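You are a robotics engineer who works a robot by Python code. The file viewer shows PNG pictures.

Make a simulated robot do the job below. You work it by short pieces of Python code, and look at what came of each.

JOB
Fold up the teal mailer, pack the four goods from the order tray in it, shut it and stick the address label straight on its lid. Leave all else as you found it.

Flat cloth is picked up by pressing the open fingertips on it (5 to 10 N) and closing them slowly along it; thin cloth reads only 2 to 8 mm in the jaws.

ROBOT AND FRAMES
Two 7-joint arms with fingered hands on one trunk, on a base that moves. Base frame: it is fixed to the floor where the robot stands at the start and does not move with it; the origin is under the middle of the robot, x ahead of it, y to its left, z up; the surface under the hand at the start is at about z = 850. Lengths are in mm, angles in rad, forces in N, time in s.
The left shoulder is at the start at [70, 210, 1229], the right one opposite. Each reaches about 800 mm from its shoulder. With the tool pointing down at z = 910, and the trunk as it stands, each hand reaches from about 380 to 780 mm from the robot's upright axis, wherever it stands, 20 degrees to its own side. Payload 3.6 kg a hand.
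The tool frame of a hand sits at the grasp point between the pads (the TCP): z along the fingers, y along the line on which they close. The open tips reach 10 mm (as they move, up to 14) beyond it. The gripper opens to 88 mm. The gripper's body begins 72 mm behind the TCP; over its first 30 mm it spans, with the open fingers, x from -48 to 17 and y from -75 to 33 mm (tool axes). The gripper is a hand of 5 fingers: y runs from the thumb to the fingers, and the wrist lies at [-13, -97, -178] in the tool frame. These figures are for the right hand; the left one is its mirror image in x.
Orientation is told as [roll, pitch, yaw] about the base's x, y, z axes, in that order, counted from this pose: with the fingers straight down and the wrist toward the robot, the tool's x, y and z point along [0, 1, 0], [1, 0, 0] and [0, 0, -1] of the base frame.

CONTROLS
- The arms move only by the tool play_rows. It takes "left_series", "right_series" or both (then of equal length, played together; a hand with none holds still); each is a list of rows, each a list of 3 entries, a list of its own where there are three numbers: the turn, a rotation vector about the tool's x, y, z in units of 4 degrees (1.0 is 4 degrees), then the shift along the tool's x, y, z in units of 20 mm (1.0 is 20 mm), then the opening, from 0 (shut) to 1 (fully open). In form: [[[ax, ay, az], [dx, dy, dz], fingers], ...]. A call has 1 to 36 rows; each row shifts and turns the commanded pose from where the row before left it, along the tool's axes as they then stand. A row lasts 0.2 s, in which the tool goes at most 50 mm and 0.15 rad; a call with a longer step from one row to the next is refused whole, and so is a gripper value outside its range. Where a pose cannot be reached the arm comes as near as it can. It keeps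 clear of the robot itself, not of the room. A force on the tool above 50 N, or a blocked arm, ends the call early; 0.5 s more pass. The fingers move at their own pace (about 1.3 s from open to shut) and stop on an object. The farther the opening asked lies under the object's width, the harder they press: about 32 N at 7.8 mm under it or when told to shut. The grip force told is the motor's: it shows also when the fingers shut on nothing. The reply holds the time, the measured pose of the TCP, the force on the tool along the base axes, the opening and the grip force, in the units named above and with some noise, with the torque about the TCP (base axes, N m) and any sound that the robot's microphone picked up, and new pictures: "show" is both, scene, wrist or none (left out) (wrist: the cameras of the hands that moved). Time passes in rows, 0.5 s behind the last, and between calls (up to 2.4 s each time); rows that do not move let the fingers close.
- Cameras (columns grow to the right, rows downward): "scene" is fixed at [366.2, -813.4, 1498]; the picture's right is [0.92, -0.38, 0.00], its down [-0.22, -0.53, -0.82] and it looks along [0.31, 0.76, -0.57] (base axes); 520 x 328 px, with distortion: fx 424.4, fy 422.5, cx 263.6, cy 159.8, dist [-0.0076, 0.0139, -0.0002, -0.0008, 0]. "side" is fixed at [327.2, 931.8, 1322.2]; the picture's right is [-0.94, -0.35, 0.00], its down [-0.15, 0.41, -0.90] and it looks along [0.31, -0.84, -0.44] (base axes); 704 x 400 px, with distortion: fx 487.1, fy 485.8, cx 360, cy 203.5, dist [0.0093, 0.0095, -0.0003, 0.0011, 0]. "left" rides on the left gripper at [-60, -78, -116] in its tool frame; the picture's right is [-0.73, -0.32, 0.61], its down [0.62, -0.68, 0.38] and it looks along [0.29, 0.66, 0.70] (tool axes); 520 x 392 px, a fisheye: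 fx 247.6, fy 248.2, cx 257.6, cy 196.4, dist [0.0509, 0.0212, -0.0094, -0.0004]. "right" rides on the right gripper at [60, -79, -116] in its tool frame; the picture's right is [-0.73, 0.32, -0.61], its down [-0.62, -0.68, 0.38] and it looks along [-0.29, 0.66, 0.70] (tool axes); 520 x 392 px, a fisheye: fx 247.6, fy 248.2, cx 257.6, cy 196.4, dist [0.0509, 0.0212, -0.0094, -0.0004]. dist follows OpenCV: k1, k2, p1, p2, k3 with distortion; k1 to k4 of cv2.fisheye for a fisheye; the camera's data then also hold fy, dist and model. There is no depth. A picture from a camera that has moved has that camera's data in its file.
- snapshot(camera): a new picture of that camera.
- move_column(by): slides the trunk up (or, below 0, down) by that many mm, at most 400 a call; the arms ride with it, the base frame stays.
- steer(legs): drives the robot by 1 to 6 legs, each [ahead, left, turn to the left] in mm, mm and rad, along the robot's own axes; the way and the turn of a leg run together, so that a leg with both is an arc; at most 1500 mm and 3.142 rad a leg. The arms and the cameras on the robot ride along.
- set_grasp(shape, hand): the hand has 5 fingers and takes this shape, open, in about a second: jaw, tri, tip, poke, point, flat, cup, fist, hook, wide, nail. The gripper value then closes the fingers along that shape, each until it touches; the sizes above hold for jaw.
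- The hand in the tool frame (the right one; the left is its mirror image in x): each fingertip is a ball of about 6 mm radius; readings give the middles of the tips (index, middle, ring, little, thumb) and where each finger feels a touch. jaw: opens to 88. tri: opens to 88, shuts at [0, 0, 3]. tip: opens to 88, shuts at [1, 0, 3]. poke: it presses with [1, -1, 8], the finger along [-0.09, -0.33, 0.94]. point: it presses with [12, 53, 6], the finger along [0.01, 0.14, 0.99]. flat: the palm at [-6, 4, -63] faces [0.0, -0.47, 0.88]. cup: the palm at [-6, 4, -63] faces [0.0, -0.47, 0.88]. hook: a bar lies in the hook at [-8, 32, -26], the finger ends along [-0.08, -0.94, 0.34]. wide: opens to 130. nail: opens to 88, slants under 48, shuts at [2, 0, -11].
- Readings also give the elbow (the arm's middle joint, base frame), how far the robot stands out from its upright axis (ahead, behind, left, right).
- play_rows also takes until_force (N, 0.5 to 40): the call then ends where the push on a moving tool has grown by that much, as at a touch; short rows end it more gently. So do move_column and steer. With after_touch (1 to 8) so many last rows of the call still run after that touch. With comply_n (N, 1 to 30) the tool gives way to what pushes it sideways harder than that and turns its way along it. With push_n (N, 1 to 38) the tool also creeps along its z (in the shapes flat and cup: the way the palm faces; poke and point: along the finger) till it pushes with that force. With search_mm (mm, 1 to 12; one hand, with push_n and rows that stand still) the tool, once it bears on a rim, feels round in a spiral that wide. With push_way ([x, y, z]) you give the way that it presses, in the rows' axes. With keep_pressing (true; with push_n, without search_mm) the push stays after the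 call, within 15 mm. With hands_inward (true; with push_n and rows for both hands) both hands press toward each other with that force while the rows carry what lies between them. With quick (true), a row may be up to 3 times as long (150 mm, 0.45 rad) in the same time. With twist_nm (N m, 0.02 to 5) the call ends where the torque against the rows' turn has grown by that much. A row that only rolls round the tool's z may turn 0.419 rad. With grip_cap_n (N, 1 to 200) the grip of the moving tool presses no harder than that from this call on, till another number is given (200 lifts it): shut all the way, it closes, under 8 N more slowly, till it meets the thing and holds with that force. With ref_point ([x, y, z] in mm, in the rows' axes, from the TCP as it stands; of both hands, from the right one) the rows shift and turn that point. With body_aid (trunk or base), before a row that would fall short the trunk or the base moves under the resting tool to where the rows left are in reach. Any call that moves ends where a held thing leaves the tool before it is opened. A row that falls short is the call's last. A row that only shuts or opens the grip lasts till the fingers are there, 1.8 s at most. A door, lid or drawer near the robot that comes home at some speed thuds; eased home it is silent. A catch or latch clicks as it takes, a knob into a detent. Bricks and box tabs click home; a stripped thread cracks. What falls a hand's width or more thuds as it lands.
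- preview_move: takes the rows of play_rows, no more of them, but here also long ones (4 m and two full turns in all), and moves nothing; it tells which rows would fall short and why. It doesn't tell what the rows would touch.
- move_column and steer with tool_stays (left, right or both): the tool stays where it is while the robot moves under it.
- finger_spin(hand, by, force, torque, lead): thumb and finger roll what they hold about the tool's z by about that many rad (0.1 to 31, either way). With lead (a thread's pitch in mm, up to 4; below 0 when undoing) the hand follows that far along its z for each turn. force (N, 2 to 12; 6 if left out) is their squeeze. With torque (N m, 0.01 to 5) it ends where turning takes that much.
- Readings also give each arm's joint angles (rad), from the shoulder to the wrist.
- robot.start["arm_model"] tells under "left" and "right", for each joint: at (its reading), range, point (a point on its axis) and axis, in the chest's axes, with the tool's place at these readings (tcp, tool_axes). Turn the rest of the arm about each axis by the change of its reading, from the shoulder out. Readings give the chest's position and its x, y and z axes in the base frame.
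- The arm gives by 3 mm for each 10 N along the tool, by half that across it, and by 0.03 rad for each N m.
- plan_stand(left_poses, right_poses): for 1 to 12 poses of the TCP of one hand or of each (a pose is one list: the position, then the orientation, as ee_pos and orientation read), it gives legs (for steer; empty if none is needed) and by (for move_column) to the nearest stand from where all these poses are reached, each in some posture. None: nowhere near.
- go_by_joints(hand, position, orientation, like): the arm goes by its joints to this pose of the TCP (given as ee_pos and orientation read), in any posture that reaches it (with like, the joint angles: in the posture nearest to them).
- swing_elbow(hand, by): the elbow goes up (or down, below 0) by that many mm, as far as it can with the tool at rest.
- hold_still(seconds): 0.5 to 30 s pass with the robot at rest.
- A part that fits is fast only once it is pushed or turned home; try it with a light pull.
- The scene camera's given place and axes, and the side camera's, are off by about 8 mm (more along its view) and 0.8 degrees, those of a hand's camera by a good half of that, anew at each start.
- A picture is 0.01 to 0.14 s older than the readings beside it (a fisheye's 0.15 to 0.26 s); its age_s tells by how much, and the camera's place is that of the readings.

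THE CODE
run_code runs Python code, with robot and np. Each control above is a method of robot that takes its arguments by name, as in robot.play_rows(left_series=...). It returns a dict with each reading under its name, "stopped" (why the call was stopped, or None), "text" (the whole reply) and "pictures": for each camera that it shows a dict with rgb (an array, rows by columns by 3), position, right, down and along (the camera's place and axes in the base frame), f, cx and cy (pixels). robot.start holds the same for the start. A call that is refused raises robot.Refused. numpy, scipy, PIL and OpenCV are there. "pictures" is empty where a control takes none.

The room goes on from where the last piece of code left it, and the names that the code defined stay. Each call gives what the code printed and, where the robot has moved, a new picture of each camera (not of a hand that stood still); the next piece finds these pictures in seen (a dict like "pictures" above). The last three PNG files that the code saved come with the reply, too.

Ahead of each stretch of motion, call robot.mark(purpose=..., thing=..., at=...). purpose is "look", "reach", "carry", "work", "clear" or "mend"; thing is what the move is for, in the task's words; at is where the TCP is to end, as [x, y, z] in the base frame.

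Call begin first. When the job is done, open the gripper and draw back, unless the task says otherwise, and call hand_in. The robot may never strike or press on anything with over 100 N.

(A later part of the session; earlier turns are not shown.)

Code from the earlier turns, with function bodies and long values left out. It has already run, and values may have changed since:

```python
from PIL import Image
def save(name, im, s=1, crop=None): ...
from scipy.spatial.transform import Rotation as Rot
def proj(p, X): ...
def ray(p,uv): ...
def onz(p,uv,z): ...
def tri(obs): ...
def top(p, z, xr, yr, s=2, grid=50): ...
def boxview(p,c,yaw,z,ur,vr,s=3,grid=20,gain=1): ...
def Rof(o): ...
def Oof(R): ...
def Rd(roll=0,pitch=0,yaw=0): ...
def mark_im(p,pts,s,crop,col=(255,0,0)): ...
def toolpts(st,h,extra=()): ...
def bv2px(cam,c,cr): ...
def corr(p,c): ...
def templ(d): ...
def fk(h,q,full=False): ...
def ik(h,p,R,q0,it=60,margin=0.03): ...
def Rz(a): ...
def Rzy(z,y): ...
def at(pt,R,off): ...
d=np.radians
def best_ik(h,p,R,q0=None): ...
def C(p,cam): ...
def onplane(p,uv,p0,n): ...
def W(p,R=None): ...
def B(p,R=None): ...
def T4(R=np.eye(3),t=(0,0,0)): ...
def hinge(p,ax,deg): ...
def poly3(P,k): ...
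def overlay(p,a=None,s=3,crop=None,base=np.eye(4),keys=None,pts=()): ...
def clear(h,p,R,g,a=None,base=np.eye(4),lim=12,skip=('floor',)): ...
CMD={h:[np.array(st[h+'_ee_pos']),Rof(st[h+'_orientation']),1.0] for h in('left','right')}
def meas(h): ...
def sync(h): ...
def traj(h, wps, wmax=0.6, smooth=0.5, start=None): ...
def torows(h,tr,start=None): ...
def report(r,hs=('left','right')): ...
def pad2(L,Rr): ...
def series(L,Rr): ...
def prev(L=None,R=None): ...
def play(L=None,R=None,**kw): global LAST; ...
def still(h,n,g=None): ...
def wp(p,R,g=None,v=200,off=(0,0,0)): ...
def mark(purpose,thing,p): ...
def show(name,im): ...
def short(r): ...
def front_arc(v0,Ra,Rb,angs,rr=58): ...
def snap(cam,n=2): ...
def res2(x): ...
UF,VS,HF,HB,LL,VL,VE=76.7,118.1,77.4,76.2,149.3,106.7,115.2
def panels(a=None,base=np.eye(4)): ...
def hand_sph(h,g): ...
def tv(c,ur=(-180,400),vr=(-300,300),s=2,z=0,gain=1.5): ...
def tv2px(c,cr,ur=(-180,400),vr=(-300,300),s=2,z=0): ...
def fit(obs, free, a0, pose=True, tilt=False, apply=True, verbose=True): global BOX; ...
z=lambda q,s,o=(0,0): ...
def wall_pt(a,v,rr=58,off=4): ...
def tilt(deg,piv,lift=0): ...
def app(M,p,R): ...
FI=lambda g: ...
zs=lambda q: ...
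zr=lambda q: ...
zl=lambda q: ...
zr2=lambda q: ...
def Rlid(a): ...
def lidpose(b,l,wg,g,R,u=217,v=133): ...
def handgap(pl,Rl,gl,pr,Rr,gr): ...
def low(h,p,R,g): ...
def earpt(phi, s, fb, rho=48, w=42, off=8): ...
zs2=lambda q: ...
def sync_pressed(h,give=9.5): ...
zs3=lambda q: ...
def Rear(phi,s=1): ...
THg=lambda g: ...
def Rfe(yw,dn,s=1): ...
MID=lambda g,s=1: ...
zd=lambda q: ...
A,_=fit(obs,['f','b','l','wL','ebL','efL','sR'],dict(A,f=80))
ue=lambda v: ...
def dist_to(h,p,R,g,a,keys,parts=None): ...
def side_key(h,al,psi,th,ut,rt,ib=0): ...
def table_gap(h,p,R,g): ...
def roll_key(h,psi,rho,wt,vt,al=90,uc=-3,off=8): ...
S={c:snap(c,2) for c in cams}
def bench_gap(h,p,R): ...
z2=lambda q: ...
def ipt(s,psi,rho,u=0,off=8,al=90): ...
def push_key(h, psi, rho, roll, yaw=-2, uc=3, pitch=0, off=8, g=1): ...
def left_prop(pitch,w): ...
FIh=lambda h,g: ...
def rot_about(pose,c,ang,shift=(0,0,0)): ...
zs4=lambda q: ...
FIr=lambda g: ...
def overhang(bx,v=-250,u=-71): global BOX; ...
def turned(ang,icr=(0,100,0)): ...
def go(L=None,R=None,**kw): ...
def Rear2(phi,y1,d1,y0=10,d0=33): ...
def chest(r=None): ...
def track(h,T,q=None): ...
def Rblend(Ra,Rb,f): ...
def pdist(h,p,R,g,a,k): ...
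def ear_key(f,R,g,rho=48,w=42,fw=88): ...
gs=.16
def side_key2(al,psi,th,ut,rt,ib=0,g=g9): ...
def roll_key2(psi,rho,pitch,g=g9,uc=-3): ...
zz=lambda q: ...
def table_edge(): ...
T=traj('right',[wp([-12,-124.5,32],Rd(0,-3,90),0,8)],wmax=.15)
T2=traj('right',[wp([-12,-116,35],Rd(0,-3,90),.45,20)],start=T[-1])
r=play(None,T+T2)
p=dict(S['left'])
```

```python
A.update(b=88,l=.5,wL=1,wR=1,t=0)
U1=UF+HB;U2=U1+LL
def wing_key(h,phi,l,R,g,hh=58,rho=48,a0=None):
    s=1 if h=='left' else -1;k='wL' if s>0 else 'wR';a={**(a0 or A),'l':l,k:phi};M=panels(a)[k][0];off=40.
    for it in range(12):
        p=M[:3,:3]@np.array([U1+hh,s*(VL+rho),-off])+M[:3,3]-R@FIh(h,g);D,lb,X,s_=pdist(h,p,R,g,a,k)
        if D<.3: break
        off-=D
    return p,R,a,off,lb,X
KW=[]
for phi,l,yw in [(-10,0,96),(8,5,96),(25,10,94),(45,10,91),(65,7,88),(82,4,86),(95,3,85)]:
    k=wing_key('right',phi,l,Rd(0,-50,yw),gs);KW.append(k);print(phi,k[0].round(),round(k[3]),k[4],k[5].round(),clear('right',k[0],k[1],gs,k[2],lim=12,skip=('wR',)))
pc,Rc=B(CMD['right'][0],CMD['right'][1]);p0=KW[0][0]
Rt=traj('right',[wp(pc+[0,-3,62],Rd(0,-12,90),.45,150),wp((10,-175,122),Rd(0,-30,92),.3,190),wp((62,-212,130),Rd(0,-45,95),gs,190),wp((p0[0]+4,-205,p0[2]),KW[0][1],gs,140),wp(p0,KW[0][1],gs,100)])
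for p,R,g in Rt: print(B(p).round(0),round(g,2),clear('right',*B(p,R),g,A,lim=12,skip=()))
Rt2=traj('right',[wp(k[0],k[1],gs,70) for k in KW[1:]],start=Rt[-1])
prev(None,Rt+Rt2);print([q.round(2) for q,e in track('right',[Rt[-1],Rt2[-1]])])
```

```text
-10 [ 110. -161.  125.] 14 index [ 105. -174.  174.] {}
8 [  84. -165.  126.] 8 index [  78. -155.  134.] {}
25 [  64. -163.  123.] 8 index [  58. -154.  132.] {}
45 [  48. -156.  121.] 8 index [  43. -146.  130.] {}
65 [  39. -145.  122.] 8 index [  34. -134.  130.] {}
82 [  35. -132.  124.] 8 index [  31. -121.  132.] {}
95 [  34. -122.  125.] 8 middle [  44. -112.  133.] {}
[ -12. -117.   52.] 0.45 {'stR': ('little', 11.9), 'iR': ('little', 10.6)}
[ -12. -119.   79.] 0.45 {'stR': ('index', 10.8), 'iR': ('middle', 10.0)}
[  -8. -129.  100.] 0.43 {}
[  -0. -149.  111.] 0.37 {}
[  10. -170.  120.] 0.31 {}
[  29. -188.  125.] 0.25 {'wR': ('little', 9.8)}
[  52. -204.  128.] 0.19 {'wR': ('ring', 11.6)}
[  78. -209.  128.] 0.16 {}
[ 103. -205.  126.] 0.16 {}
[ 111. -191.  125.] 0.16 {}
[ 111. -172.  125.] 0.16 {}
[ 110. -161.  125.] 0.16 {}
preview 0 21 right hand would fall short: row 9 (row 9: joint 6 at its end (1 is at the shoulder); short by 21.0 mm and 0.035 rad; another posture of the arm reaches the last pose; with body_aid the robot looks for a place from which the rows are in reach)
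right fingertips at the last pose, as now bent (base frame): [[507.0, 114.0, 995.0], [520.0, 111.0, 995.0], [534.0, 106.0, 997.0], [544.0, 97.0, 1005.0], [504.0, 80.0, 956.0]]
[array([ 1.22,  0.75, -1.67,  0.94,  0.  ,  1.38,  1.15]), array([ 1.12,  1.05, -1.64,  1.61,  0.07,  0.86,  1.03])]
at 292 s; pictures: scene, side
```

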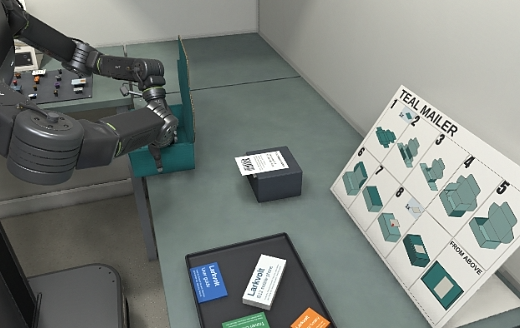

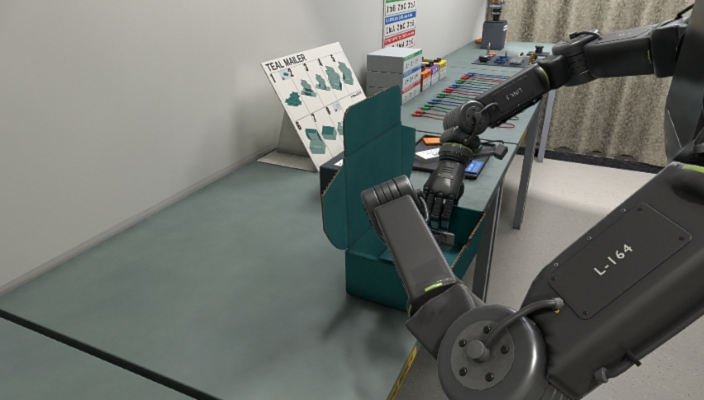

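```python
Rw0=Rfe(8,36,-1)@Rz(d(-28));Rw1=Rfe(0,41,-1)@Rz(d(-40));gw=.5
KW=[]
for phi,l in [(-8,0),(8,5),(25,10),(45,10),(65,7),(82,4),(95,3)]:
    R=Rblend(Rw0,Rw1,phi/95)
    a={**A,'l':l,'wR':phi};M=panels(a)['wR'][0];p=M[:3,:3]@np.array([U1+58,-(VL+48),-8.5])+M[:3,3]-R@FIr(gw)
    KW.append((p,R,a));print(phi,p.round(),clear('right',p,R,gw,a,lim=12),round(dist_to('right',p,R,gw,a,['wR'],['thumb','palm','flange','cam']),1))
p0=KW[0][0]
Rt=traj('right',[wp(pc+[0,-3,64],Rd(0,-12,88),.5,150),wp((8,-180,122),Rblend(Rd(0,-12,88),Rw0,.45),gw,190),wp((50,-212,126),Rblend(Rd(0,-12,88),Rw0,.85),gw,190),wp((p0[0],-205,p0[2]),Rw0,gw,140),wp(p0,Rw0,gw,100)])
for p,R,g in Rt: print(B(p).round(0),round(g,2),clear('right',*B(p,R),g,A,lim=12,skip=()))
Rt2=traj('right',[wp(k[0],k[1],gw,70) for k in KW[1:]],start=Rt[-1])
prev(None,Rt+Rt2);print([q.round(2) for q,e in track('right',Rt+Rt2)[len(Rt)-1::4]])
```

```text
-8 [  73. -162.  121.] {'wR': ('index', 0.5)} 28.4
8 [  55. -165.  121.] {'wR': ('index', 0.5)} 27.9
25 [  36. -165.  118.] {'wR': ('index', 0.5)} 31.6
45 [  22. -159.  116.] {'wR': ('index', 0.5)} 33.9
65 [  14. -149.  116.] {'wR': ('index', 0.5)} 36.6
82 [  12. -137.  118.] {'wR': ('index', 0.5)} 40.3
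95 [  12. -127.  119.] {'wR': ('index', 0.5)} 43.2
[ -12. -117.   51.] 0.46 {'stR': ('little', 11.9), 'iR': ('little', 10.7)}
[ -12. -118.   78.] 0.48 {'iR': ('ring', 11.5)}
[ -11. -123.   99.] 0.5 {}
[  -7. -134.  105.] 0.5 {}
[  -3. -146.  109.] 0.5 {}
[   1. -158.  114.] 0.5 {}
[   5. -169.  118.] 0.5 {}
[   9. -180.  122.] 0.5 {}
[  18. -187.  123.] 0.5 {}
[  27. -194.  124.] 0.5 {}
[  36. -201.  125.] 0.5 {}
[  45. -208.  125.] 0.5 {}
[  56. -210.  125.] 0.5 {}
[  68. -205.  122.] 0.5 {}
[  72. -191.  121.] 0.5 {'wR': ('index', 11.6)}
[  73. -173.  121.] 0.5 {'wR': ('index', 8.6)}
[  73. -162.  121.] 0.5 {'wR': ('index', 8.4)}
preview 0 25 every row is in reach
right fingertips at the last pose, as now bent (base frame): [[504.0, 105.0, 984.0], [512.0, 97.0, 976.0], [519.0, 87.0, 970.0], [527.0, 73.0, 971.0], [464.0, 85.0, 957.0]]
[array([ 0.7 ,  1.2 , -1.17,  1.88,  0.06,  0.12,  1.88]), array([ 0.56,  1.26, -1.08,  1.97,  0.05,  0.19,  1.78]), array([ 0.73,  1.22, -1.25,  1.99, -0.13,  0.24,  1.82])]
at 294 s; pictures: scene, side
```

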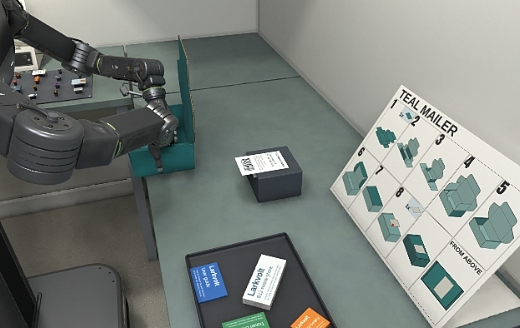

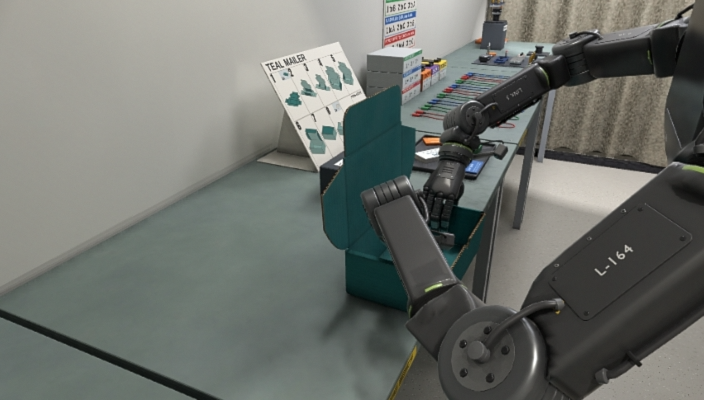

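```python
mark('reach','right wing of the lid',Rt[-1][0])
r=go(None,Rt);print(r['right_fingertips'],r['left_force'])
for c in ['scene','right','left']: S[c]=C(snap(c,4),c)
p=dict(S['left']);p['rgb']=np.clip(p['rgb']*2.4,0,255).astype(np.uint8)
Image.fromarray(overlay(p,A,6,crop=(170,30,330,170),keys=[],pts=[W((u_,-111.8,0)) for u_ in (-56,-25,25,56)])).save('c.png')
Image.fromarray(overlay(S['right'],A,2,keys=['wR','lid','sR'])).save('b.png')
```

```text
t 298.6 stopped: None
  right B [  72.3 -164.3  119.7] [ 50.6 -22.1   9.5] err [-0.5 -2.2 -1.2] 0.3 F [0.8 0.6 0.9] w 43.5 gf 0.2 q [ 0.71  1.2  -1.18  1.88  0.05  0.13  1.9 ]
  * left_still pressing with 20
  * left_touch [None, [8.4, 51.7, 10.0], None, None, [-3.6, -52.0, 7.0]]
  * stops so far 1
[[5.3, 28.1, 2.2], [-8.5, 28.6, 2.1], [-23.1, 27.6, 0.0], [-34.1, 29.1, -10.1], [0.1, -28.7, 1.4]] [1.1, 1.7, 20.4]
at 300 s; pictures: scene, right, side, c.png, b.png
```

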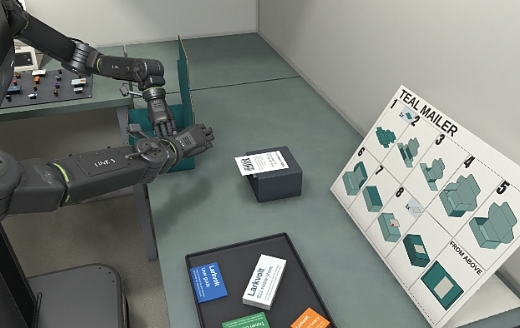

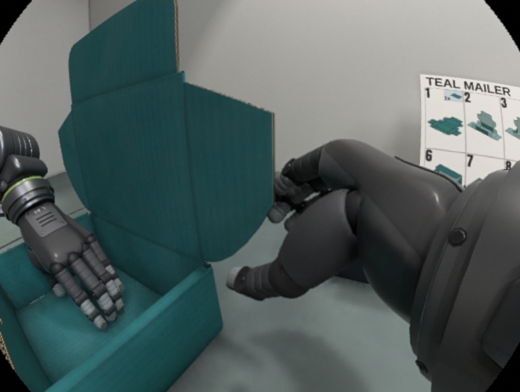

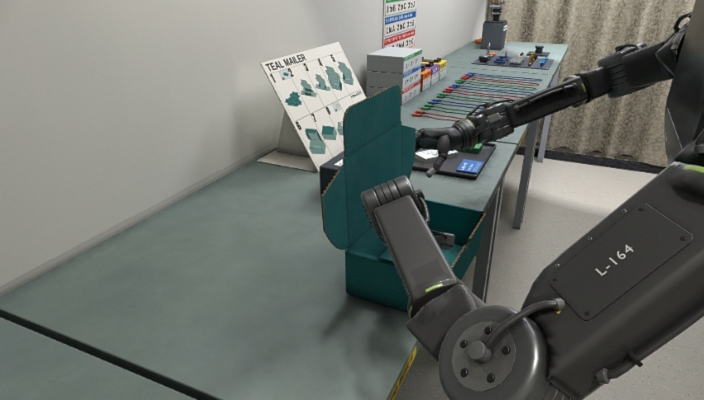

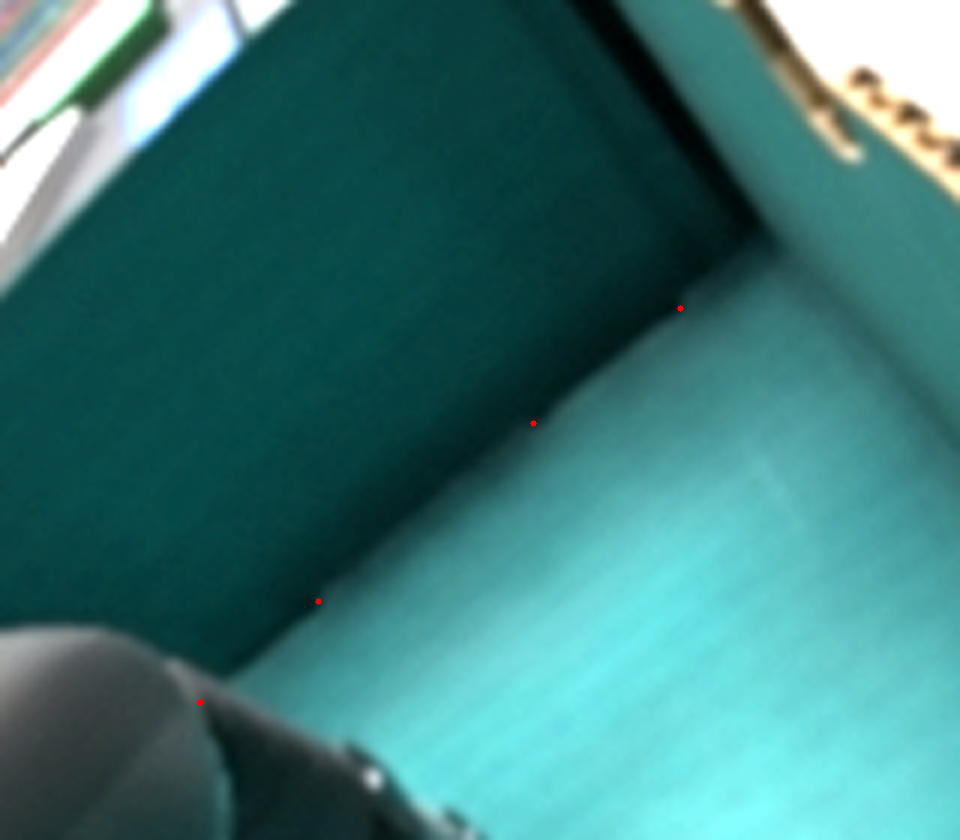

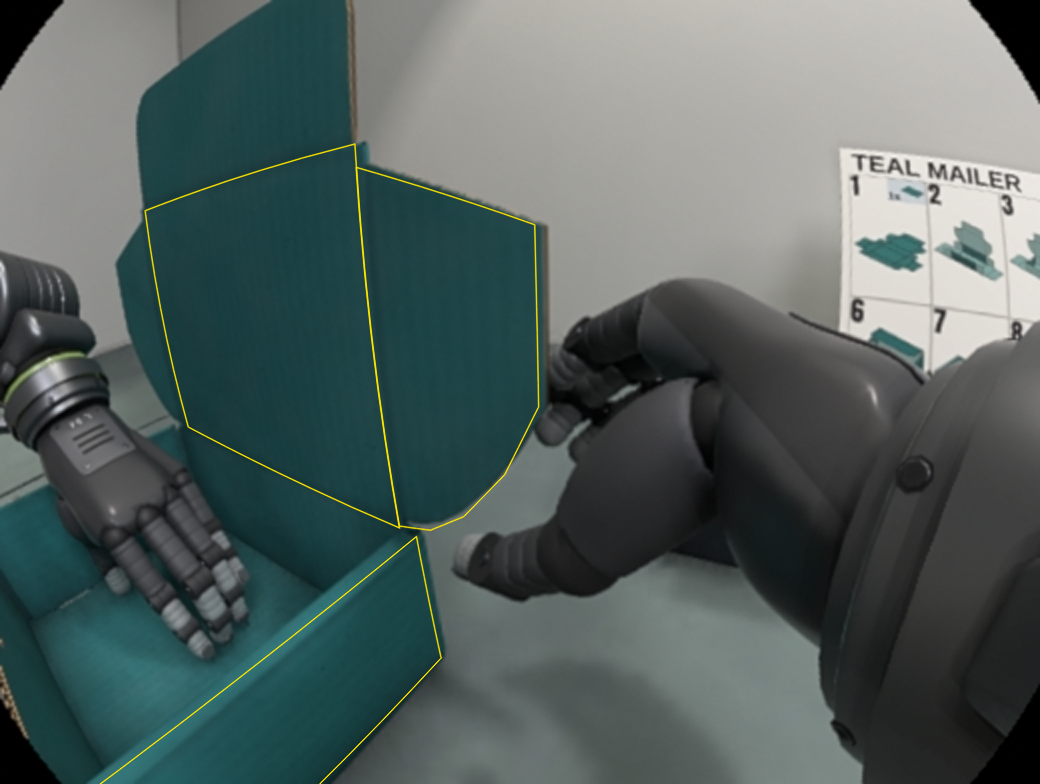

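```python
Rt=traj('right',[wp(k[0],k[1],gw,65) for k in KW[1:]])
mark('work','right wing of the lid (fold it in)',Rt[-1][0])
r=go(None,Rt,until_force=10);print(r['left_force'])
for c in ['scene','side','right']: S[c]=C(snap(c,2),c)
a=KW[-1][2]
Image.fromarray(overlay(S['right'],a,2,keys=['wR','lid','sR','tuck'])).save('b.png')
Image.fromarray(overlay(S['side'],a,3,crop=(270,60,530,330),keys=['lid','tuck','wL','wR','sL','front'])).save('a.png')
```

```text
t 304.4 stopped: None
  right B [  10.9 -129.7  119.5] [ 41.7 -29.   28.6] err [-0.8 -2.6  0.9] 0.2 F [ 1.2 -2.  -0.8] w 43.8 gf 0.1 q [ 0.72  1.23 -1.24  1.99 -0.12  0.24  1.81]
  * left_still pressing with 20
  * left_touch [None, [8.0, 52.0, 9.6], None, None, [-4.3, -51.6, 6.0]]
  * right_touch [[7.0, 29.0, 10.1], None, None, None, None]
  * stops so far 1
[0.4, 1.9, 20.3]
at 305 s; pictures: scene, right, side, b.png, a.png
```

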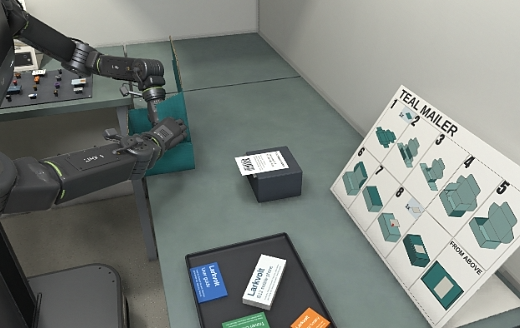

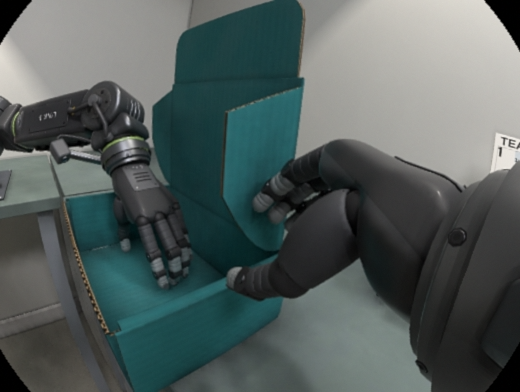

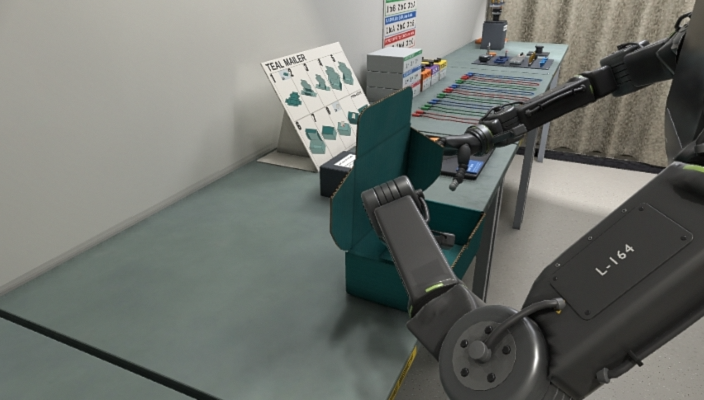

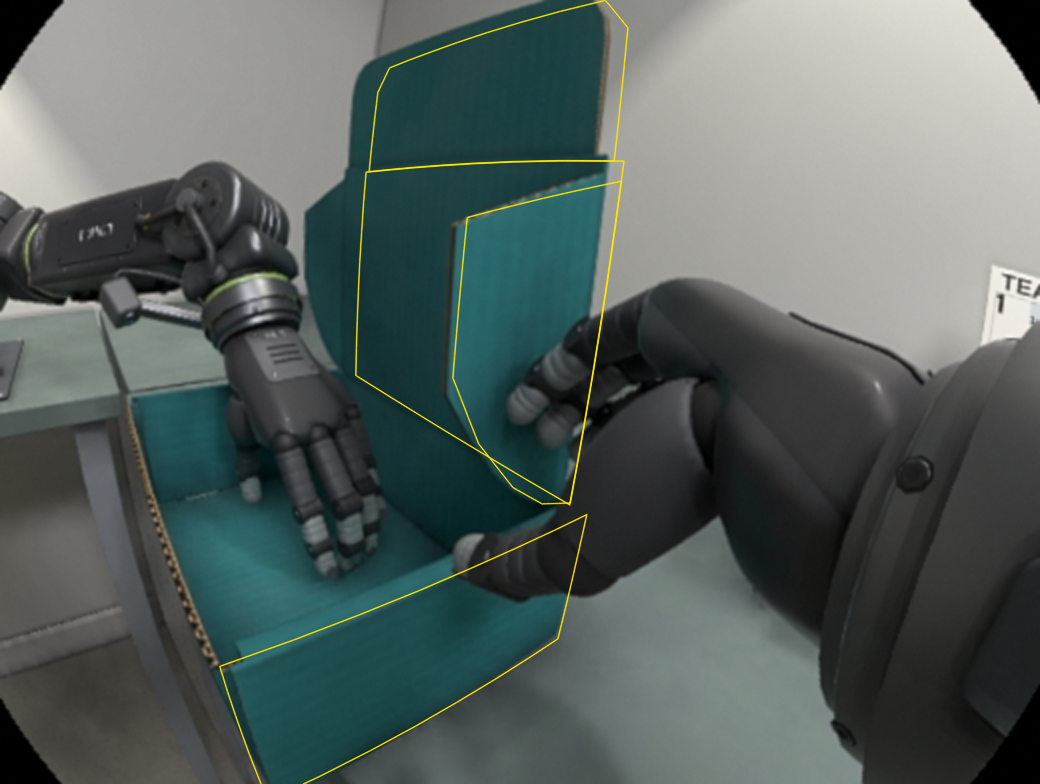

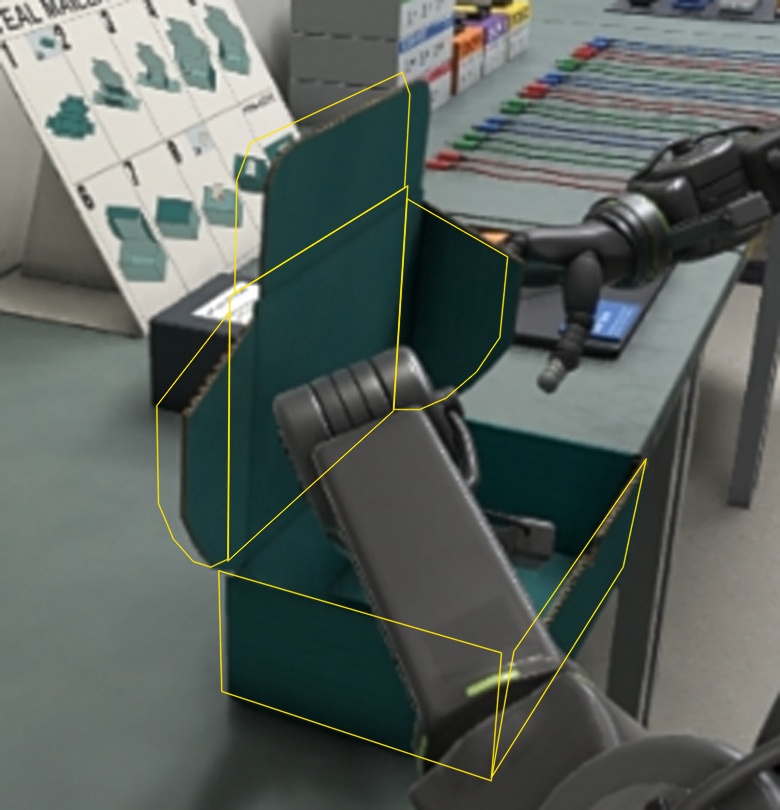

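```python
A.update(b=89,l=4,wR=62)
Ry=lambda a:Rot.from_euler('y',a,degrees=True).as_matrix()
def tuck_key(l,tau,lead,roll,v=-55,rho=50):
    a={**A,'l':l,'t':tau};M=panels(a)['tuck'][0];p=M[:3,:3]@np.array([U2+rho,v,-1.])+M[:3,3]
    R=Ry(-(l+tau+lead))@Rd(roll,0,0);return p-R@np.array([0,0,2.5]),R,a
pl,Rl=B(*meas('left'));pc,Rc=B(CMD['right'][0],CMD['right'][1])
seq=[(4,0,25),(4,20,22),(4,45,10),(3,72,-3),(2,98,-14)]
for roll in (35,50,62):
    KT=[tuck_key(*s_,roll) for s_ in seq];p0,Rp,_=KT[0]
    Rt=traj('right',[wp(pc+[8,-40,10],Rc,gw,90),wp((20,-185,230),Rblend(Rc,Rp,.5),gw,200),wp(p0-Rp[:,2]*55,Rp,gw,200),wp(p0,Rp,gw,100)])
    Rt2=traj('right',[wp(p,R,gw,70) for p,R,a in KT[1:]],start=Rt[-1])
    print(roll,len(Rt),len(Rt2),short(robot.preview_move(**series(None,Rt+Rt2)))[:200]);t_=track('right',Rt+Rt2);print(t_[len(Rt)-1][0].round(2),t_[-1][0].round(2))
    print([clear('right',*B(p,R),g,A,lim=8) for p,R,g in Rt[2:]])
    for p,R,a in KT: print('  ',p.round(),clear('right',p,R,.02,a,lim=12),handgap(pl,Rl,1,p,R,.02))
```

```text
35 12 10 every row is in reach
[ 2.02  0.88 -2.17  2.34  0.12 -0.87  2.36] [ 1.18  0.83 -2.02  2.1  -1.47 -1.38  2.34]
[{}, {}, {}, {}, {}, {}, {}, {}, {}, {}]
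   [ 68. -56. 277.] {'tuck': ('index', -2.1)} ('wrist', 'thumb', 169)
   [ 50. -56. 273.] {'tuck': ('index', -1.8)} ('wrist', 'thumb', 162)
   [ 32. -56. 261.] {'tuck': ('index', -0.8)} ('wrist', 'thumb', 152)
   [ 23. -56. 241.] {'tuck': ('ring', -0.5)} ('flange', 'thumb', 140)
   [ 24. -56. 219.] {'tuck': ('ring', -2.8)} ('flange', 'thumb', 128)
50 12 10 every row is in reach
[ 1.39  1.07 -1.56  2.28  0.03 -0.6   2.19] [ 0.76  0.94 -1.46  2.   -1.89 -0.95  2.78]
[{}, {}, {}, {}, {}, {}, {}, {}, {}, {}]
   [ 68. -57. 277.] {'tuck': ('index', -2.5)} ('wrist', 'thumb', 169)
   [ 50. -57. 273.] {'tuck': ('index', -2.2)} ('wrist', 'thumb', 162)
   [ 32. -57. 260.] {'tuck': ('index', -1.0)} ('wrist', 'thumb', 152)
   [ 24. -57. 241.] {'tuck': ('ring', -0.7)} ('flange', 'thumb', 140)
   [ 24. -57. 219.] {'tuck': ('ring', -3.9), 'wR': ('palm', 11.3)} ('flange', 'thumb', 128)
62 12 10 every row is in reach
[ 0.78  1.01 -0.95  2.2   0.21 -0.36  1.86] [ 0.01  0.32 -0.22  1.89 -0.58  0.71  1.28]
[{}, {}, {}, {}, {}, {}, {}, {}, {}, {}]
   [ 68. -57. 276.] {'tuck': ('index', -2.8)} ('wrist', 'thumb', 169)
   [ 51. -57. 273.] {'tuck': ('index', -2.4)} ('wrist', 'thumb', 162)
   [ 33. -57. 260.] {'tuck': ('index', -1.1)} ('wrist', 'thumb', 152)
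   [ 24. -57. 241.] {'tuck': ('ring', -0.8)} ('flange', 'thumb', 139)
   [ 25. -57. 219.] {'tuck': ('ring', -4.6), 'wR': ('palm', -2.6)} ('flange', 'thumb', 128)
at 308 s; pictures: scene, side
```

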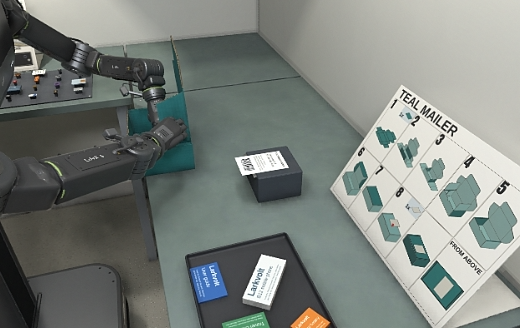

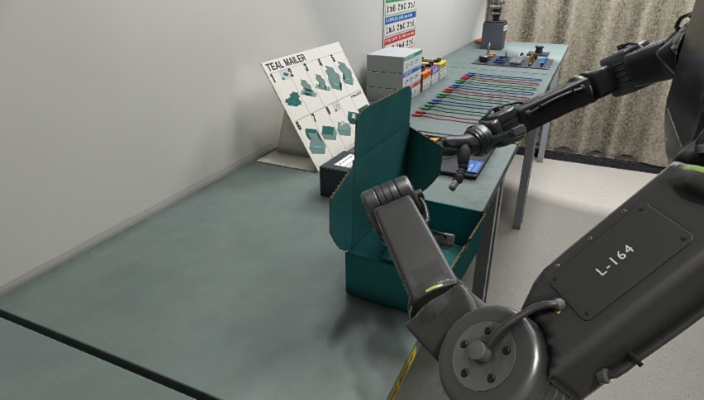

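```python
seq=[(4,0,25),(2,22,20),(0,45,13),(-3,72,5),(-5,98,-3)]
KT=[tuck_key(*s_,50,v=-45) for s_ in seq];p0,Rp,_=KT[0]
Rt=traj('right',[wp(pc+[8,-40,10],Rc,gw,90),wp((20,-180,225),Rblend(Rc,Rp,.5),gw,200),wp(p0-Rp[:,2]*55,Rp,gw,200)])
Rt1=traj('right',[wp(p0,Rp,gw,100)],start=Rt[-1])
Rt2=traj('right',[wp(p,R,gw,70) for p,R,a in KT[1:]],start=Rt1[-1])
pv=robot.preview_move(**series(None,Rt+Rt1+Rt2));print(short(pv));print(track('right',Rt+Rt1+Rt2)[-1][0].round(2))
for p,R,a in KT: print('  ',p.round(),clear('right',p,R,.02,a,lim=12))
if 'every row' in pv['text']:
    mark('reach','tuck flap of the lid',Rt1[-1][0])
    r=go(None,Rt)
    for c in ['scene','side','right']: S[c]=C(snap(c,2),c)
    Image.fromarray(overlay(S['right'],A,2,keys=['wR','lid','sR','tuck'])).save('b.png')
    Image.fromarray(overlay(S['side'],A,3,crop=(270,60,530,330),keys=['lid','tuck','wL','wR','sL','front'])).save('a.png')
```

```text
every row is in reach
[ 0.66  0.86 -1.28  1.92 -2.03 -0.87  2.86]
   [ 68. -47. 277.] {'tuck': ('index', -2.5)}
   [ 56. -47. 273.] {'tuck': ('index', -2.0)}
   [ 45. -47. 263.] {'tuck': ('index', -1.3)}
   [ 41. -47. 245.] {'tuck': ('index', -0.6)}
   [ 42. -47. 224.] {'tuck': ('ring', -0.7), 'wR': ('palm', 6.1)}
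t 312.2 stopped: None
  right B [ 51.1 -90.2 306.2] [ 49.9 -28.9   0.2] err [ 0.4 -1.2 -1.4] 0.2 F [-0.4  0.1  0.4] w 44.4 gf 0.1 q [ 1.2   1.22 -1.26  2.37  0.31 -0.56  1.92]
  * left_still pressing with 20
  * left_touch [None, [7.6, 52.8, 8.9], None, None, [-4.4, -52.2, 6.5]]
  * stops so far 1
at 313 s; pictures: scene, right, side, b.png, a.png
```

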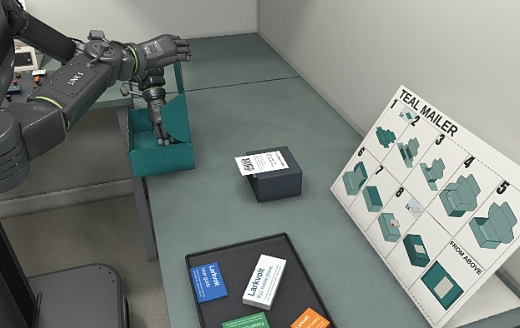

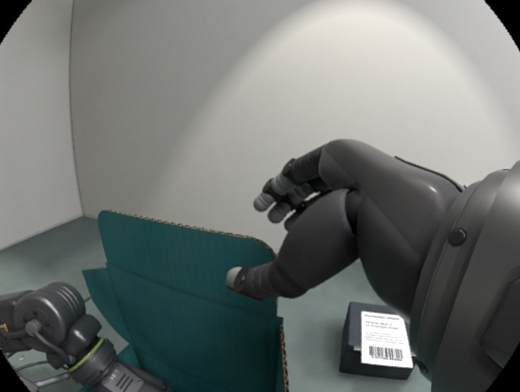

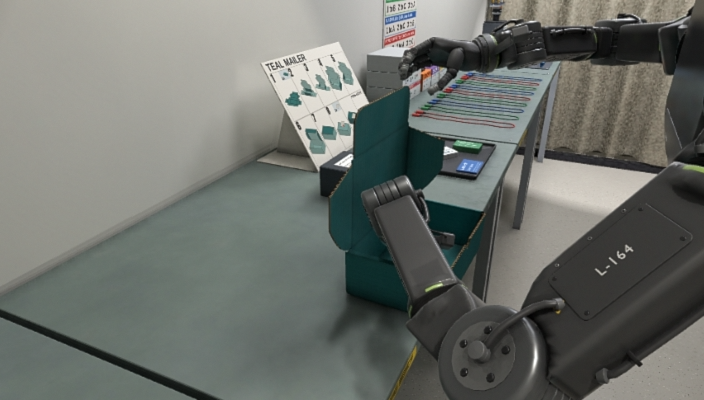

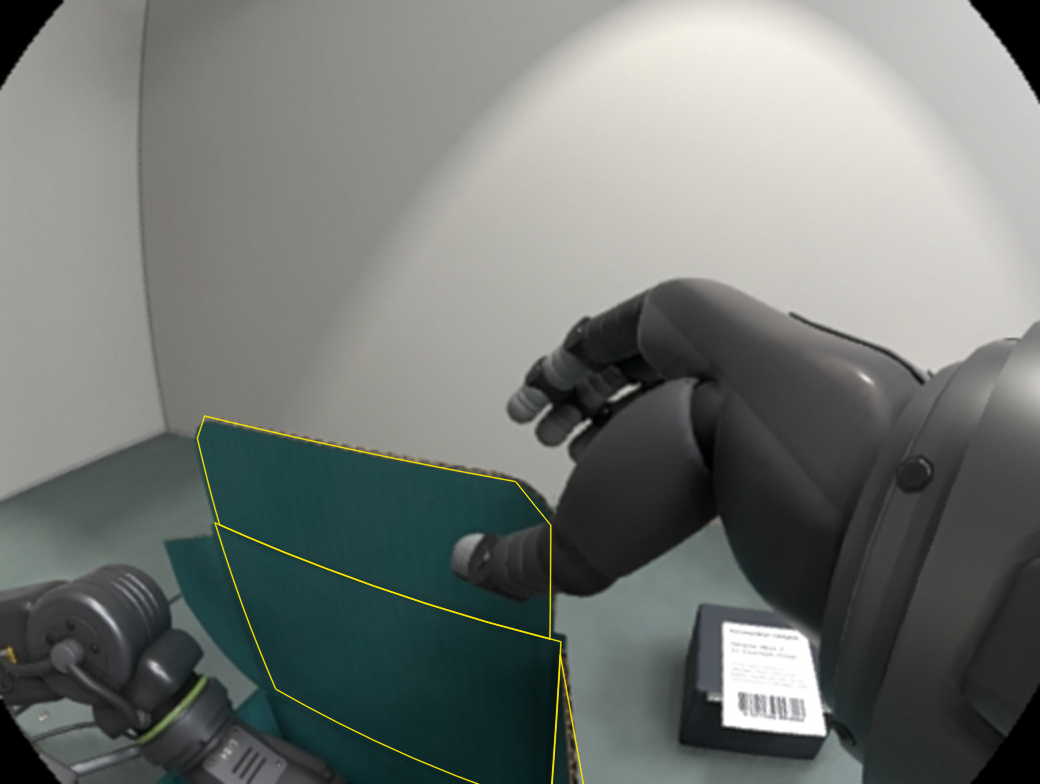

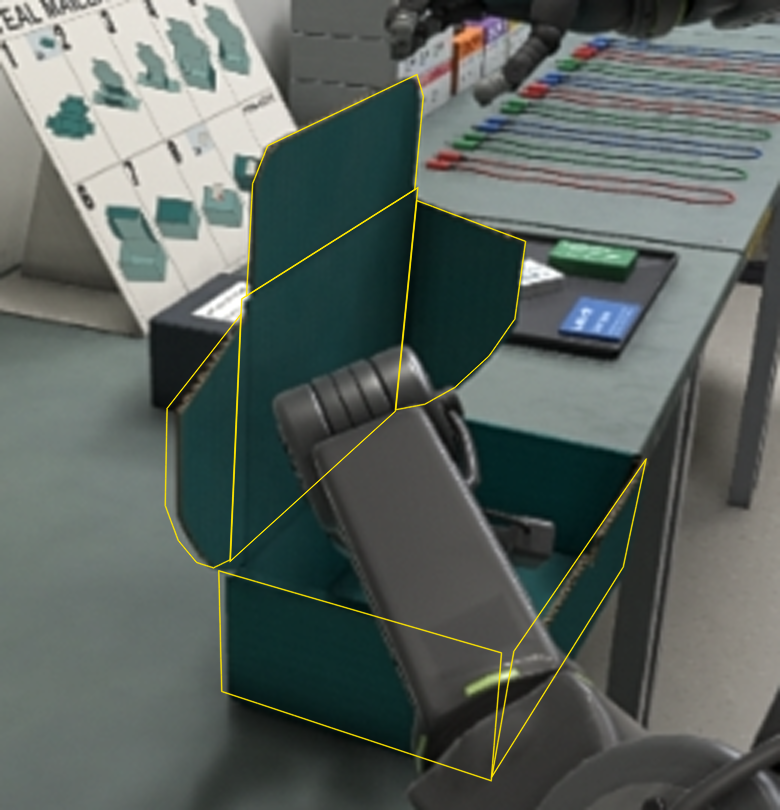

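```python
KT=[tuck_key(*s_,50,v=-40) for s_ in seq];p0,Rp,_=KT[0]
Rt=traj('right',[wp(p0,Rp,.3,100)])
r=go(None,Rt+[[Rt[-1][0],Rt[-1][1],0.]]*4,grip_cap_n=15);print(r['right_fingertips'],r['left_force'])
for c in ['side','right']: S[c]=C(snap(c,2),c)
Image.fromarray(overlay(S['side'],A,3,crop=(270,30,530,300),keys=['lid','tuck'])).save('a.png')
```

```text
t 318.1 stopped: None
  right B [ 68.2 -44.4 275.3] [ 49.9 -28.8   0.3] err [ 0.4 -2.4 -1.4] 0.3 F [-0.7  1.6  0.2] w 0.0 gf 14.5 q [ 1.14  1.02 -1.29  2.29  0.15 -0.65  1.97]
  * left_mean force [0.55, 0.28, 20.39]
  * left_still pressing with 20
  * left_touch [None, [8.3, 53.5, 9.6], None, None, [-3.7, -51.0, 6.5]]
  * right_mean force [-0.42, -0.52, 0.33]
  * right_touch [[2.3, 3.3, 2.1], [-8.5, -1.1, 0.8], None, None, [-1.2, -1.8, 2.9]]
  * stops so far 1
[[0.8, 6.0, 4.5], [-10.0, 3.3, 1.7], [-22.7, 0.2, 0.7], [-35.5, 2.0, -10.1], [0.4, -5.8, 2.1]] [0.2, 1.4, 20.7]
at 319 s; pictures: scene, right, side, a.png
```

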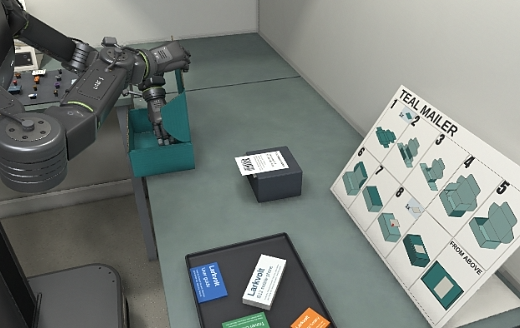

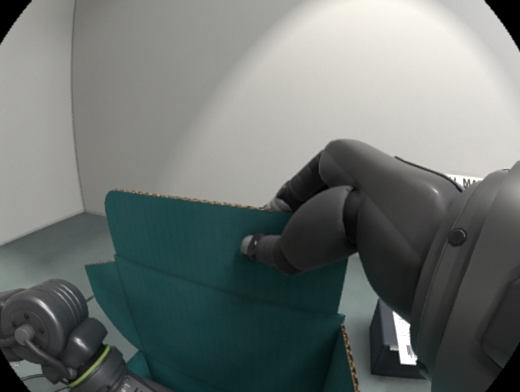

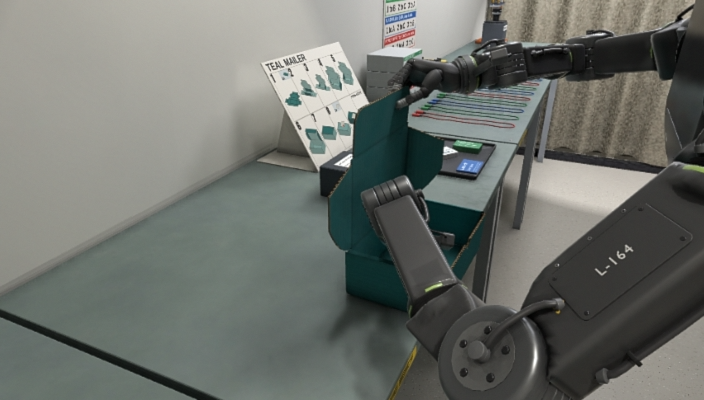

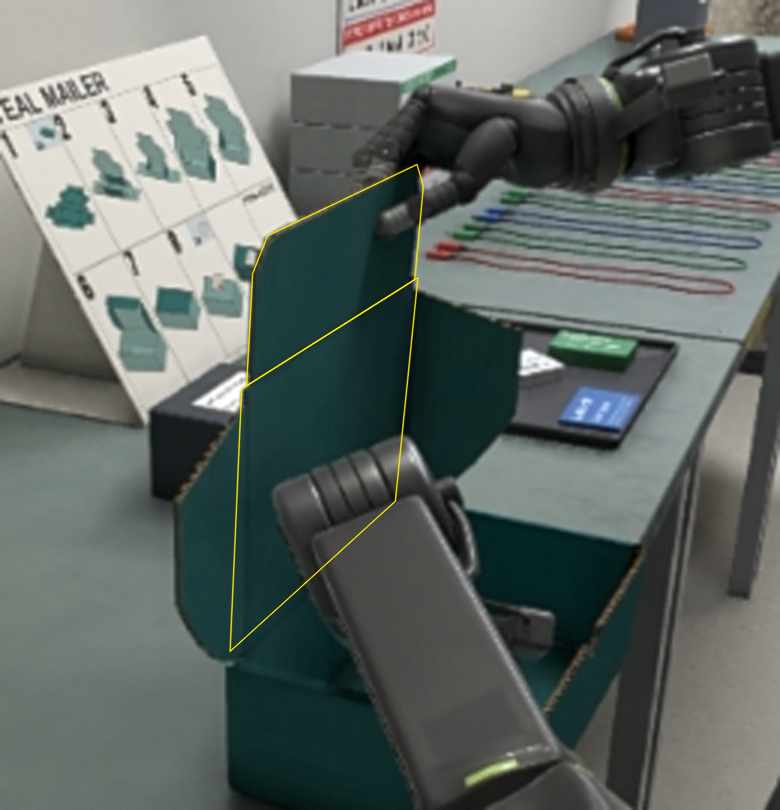

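```python
seq=[(13,8,34),(13,28,26),(9,50,15),(1,76,5),(-4,98,-4)]
KT=[tuck_key(*s_,50,v=-40) for s_ in seq]
for p,R,a in KT: print('  ',p.round(),clear('right',p,R,.02,a,lim=12),clear('left',pl,Rl,1,a,lim=20))
Rt=traj('right',[wp(p,R,0,45) for p,R,a in KT[:3]],wmax=.4)
Rt2=traj('right',[wp(p,R,0,45) for p,R,a in KT[3:]],start=Rt[-1])
pv=robot.preview_move(**series(None,Rt+Rt2));print(short(pv))
if 'every row' in pv['text']:
    mark('work','tuck flap of the lid (fold it)',Rt2[-1][0])
    r=play(None,Rt,until_force=18);print(r['right_fingertips'],r['left_force'])
    for c in ['side','right']: S[c]=C(snap(c,2),c)
    Image.fromarray(overlay(S['side'],KT[2][2],3,crop=(270,30,530,300),keys=['lid','tuck'])).save('a.png')
```

```text
[ 30. -42. 270.] {'tuck': ('index', -3.6)} {'wL': ('wrist', 15.0), 'sL': ('flange', 16.7), 'stL': ('flange', 14.5), 'iL': ('flange', 15.5)}
   [ 14. -42. 262.] {'tuck': ('index', -2.6)} {'wL': ('wrist', 15.0), 'sL': ('flange', 16.7), 'stL': ('flange', 14.5), 'iL': ('flange', 15.5)}
   [ 14. -42. 252.] {'tuck': ('index', -1.5)} {'sL': ('flange', 16.7), 'stL': ('flange', 14.5), 'iL': ('flange', 15.5)}
   [ 28. -42. 239.] {'tuck': ('index', -0.6)} {'sL': ('flange', 16.7), 'stL': ('flange', 14.5), 'iL': ('flange', 15.5)}
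   [ 39. -42. 223.] {'tuck': ('ring', -1.0), 'wR': ('palm', 7.8)} {'sL': ('flange', 16.7), 'stL': ('flange', 14.5), 'iL': ('flange', 15.5)}
every row is in reach
t 324.0 stopped: None
  right B [ 12.4 -44.4 254. ] [ 48.9 -74.3   1.3] err [-1.4 -2.5  2.2] 0.5 F [-2.3 -1.9  8.2] w 0.0 gf 14.7 q [ 0.48  0.95 -1.06  2.24 -1.57 -0.61  2.56]
  * left_still pressing with 20
  * left_touch [None, [7.8, 53.4, 9.8], None, None, [-4.3, -51.8, 6.8]]
  * right_touch [[3.8, 4.4, 3.0], [-9.6, 0.7, 0.6], [-22.5, -4.2, 0.2], None, [-1.5, -0.6, 2.4]]
  * stops so far 1
[[2.1, 7.8, 2.9], [-10.5, 4.5, 2.5], [-22.7, 0.2, 0.7], [-36.5, 1.0, -10.1], [-0.6, -4.0, 1.6]] [1.5, 1.0, 19.9]
at 325 s; pictures: scene, right, side, a.png
```

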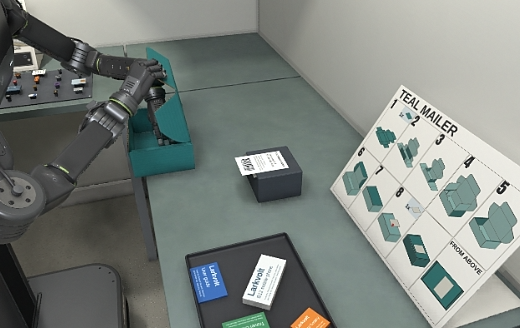

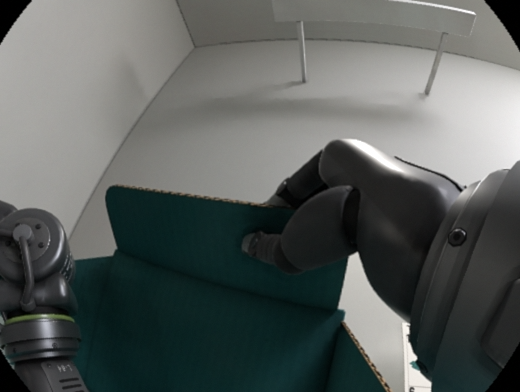

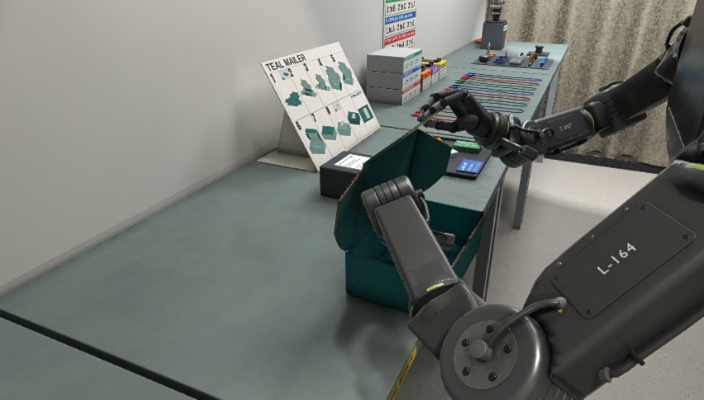

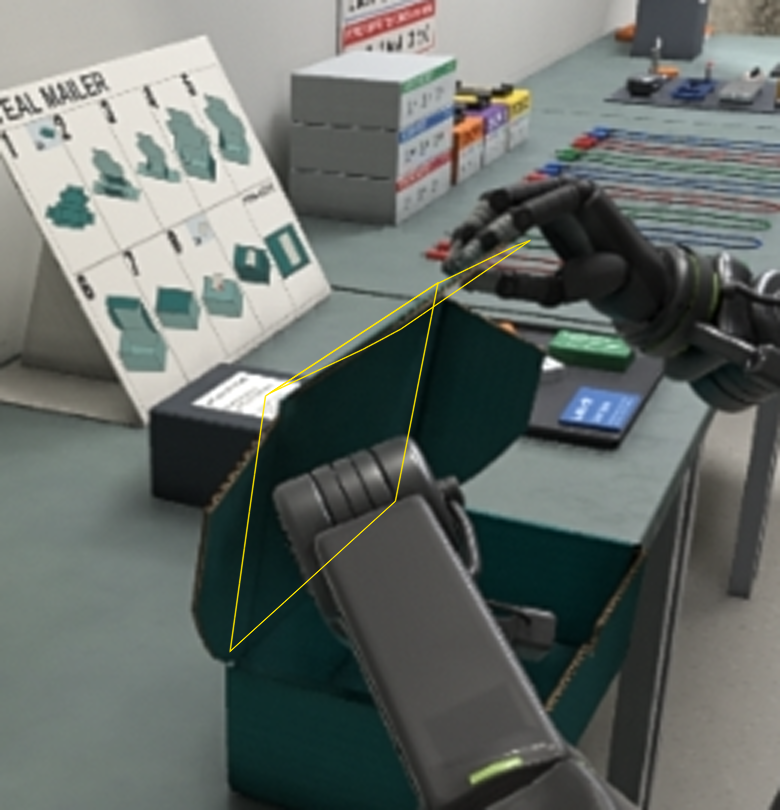

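```python
Rt2=traj('right',[wp(p+[0,0,-2],R,0,45) for p,R,a in KT[3:]])
r=go(None,Rt2,until_force=18);print(r['right_fingertips'],r['left_force'])
for c in ['side','right','scene']: S[c]=C(snap(c,2),c)
Image.fromarray(overlay(S['side'],KT[-1][2],3,crop=(270,30,530,300),keys=['lid','tuck'])).save('a.png')
Image.fromarray(overlay(S['scene'],KT[-1][2],6,crop=(110,30,260,180),keys=['lid','tuck','wR'])).save('b.png')
```

```text
t 328.9 stopped: None
  right B [ 38.3 -44.3 222.8] [-112.9  -89.1  163.1] err [-1.1 -2.4  1.5] 0.9 F [-0.5 -3.   7.8] w 0.0 gf 15.1 q [ 0.57  0.85 -1.19  1.92 -2.11 -0.84  2.89]
  * left_still pressing with 20
  * left_touch [None, [8.0, 52.8, 9.0], None, None, [-3.4, -52.5, 6.8]]
  * right_touch [[4.9, -0.6, 3.1], [-10.1, 0.4, 2.0], [-22.1, 0.2, 1.2], [-37.6, 0.3, -9.4], [-2.0, -3.8, 1.8]]
  * stops so far 1
[[5.1, 3.6, 2.9], [-10.5, 4.5, 2.5], [-22.6, 2.3, 0.8], [-37.5, 3.3, -10.1], [-1.3, -8.6, 3.2]] [2.4, 1.0, 19.1]
at 330 s; pictures: scene, right, side, a.png, b.png
```

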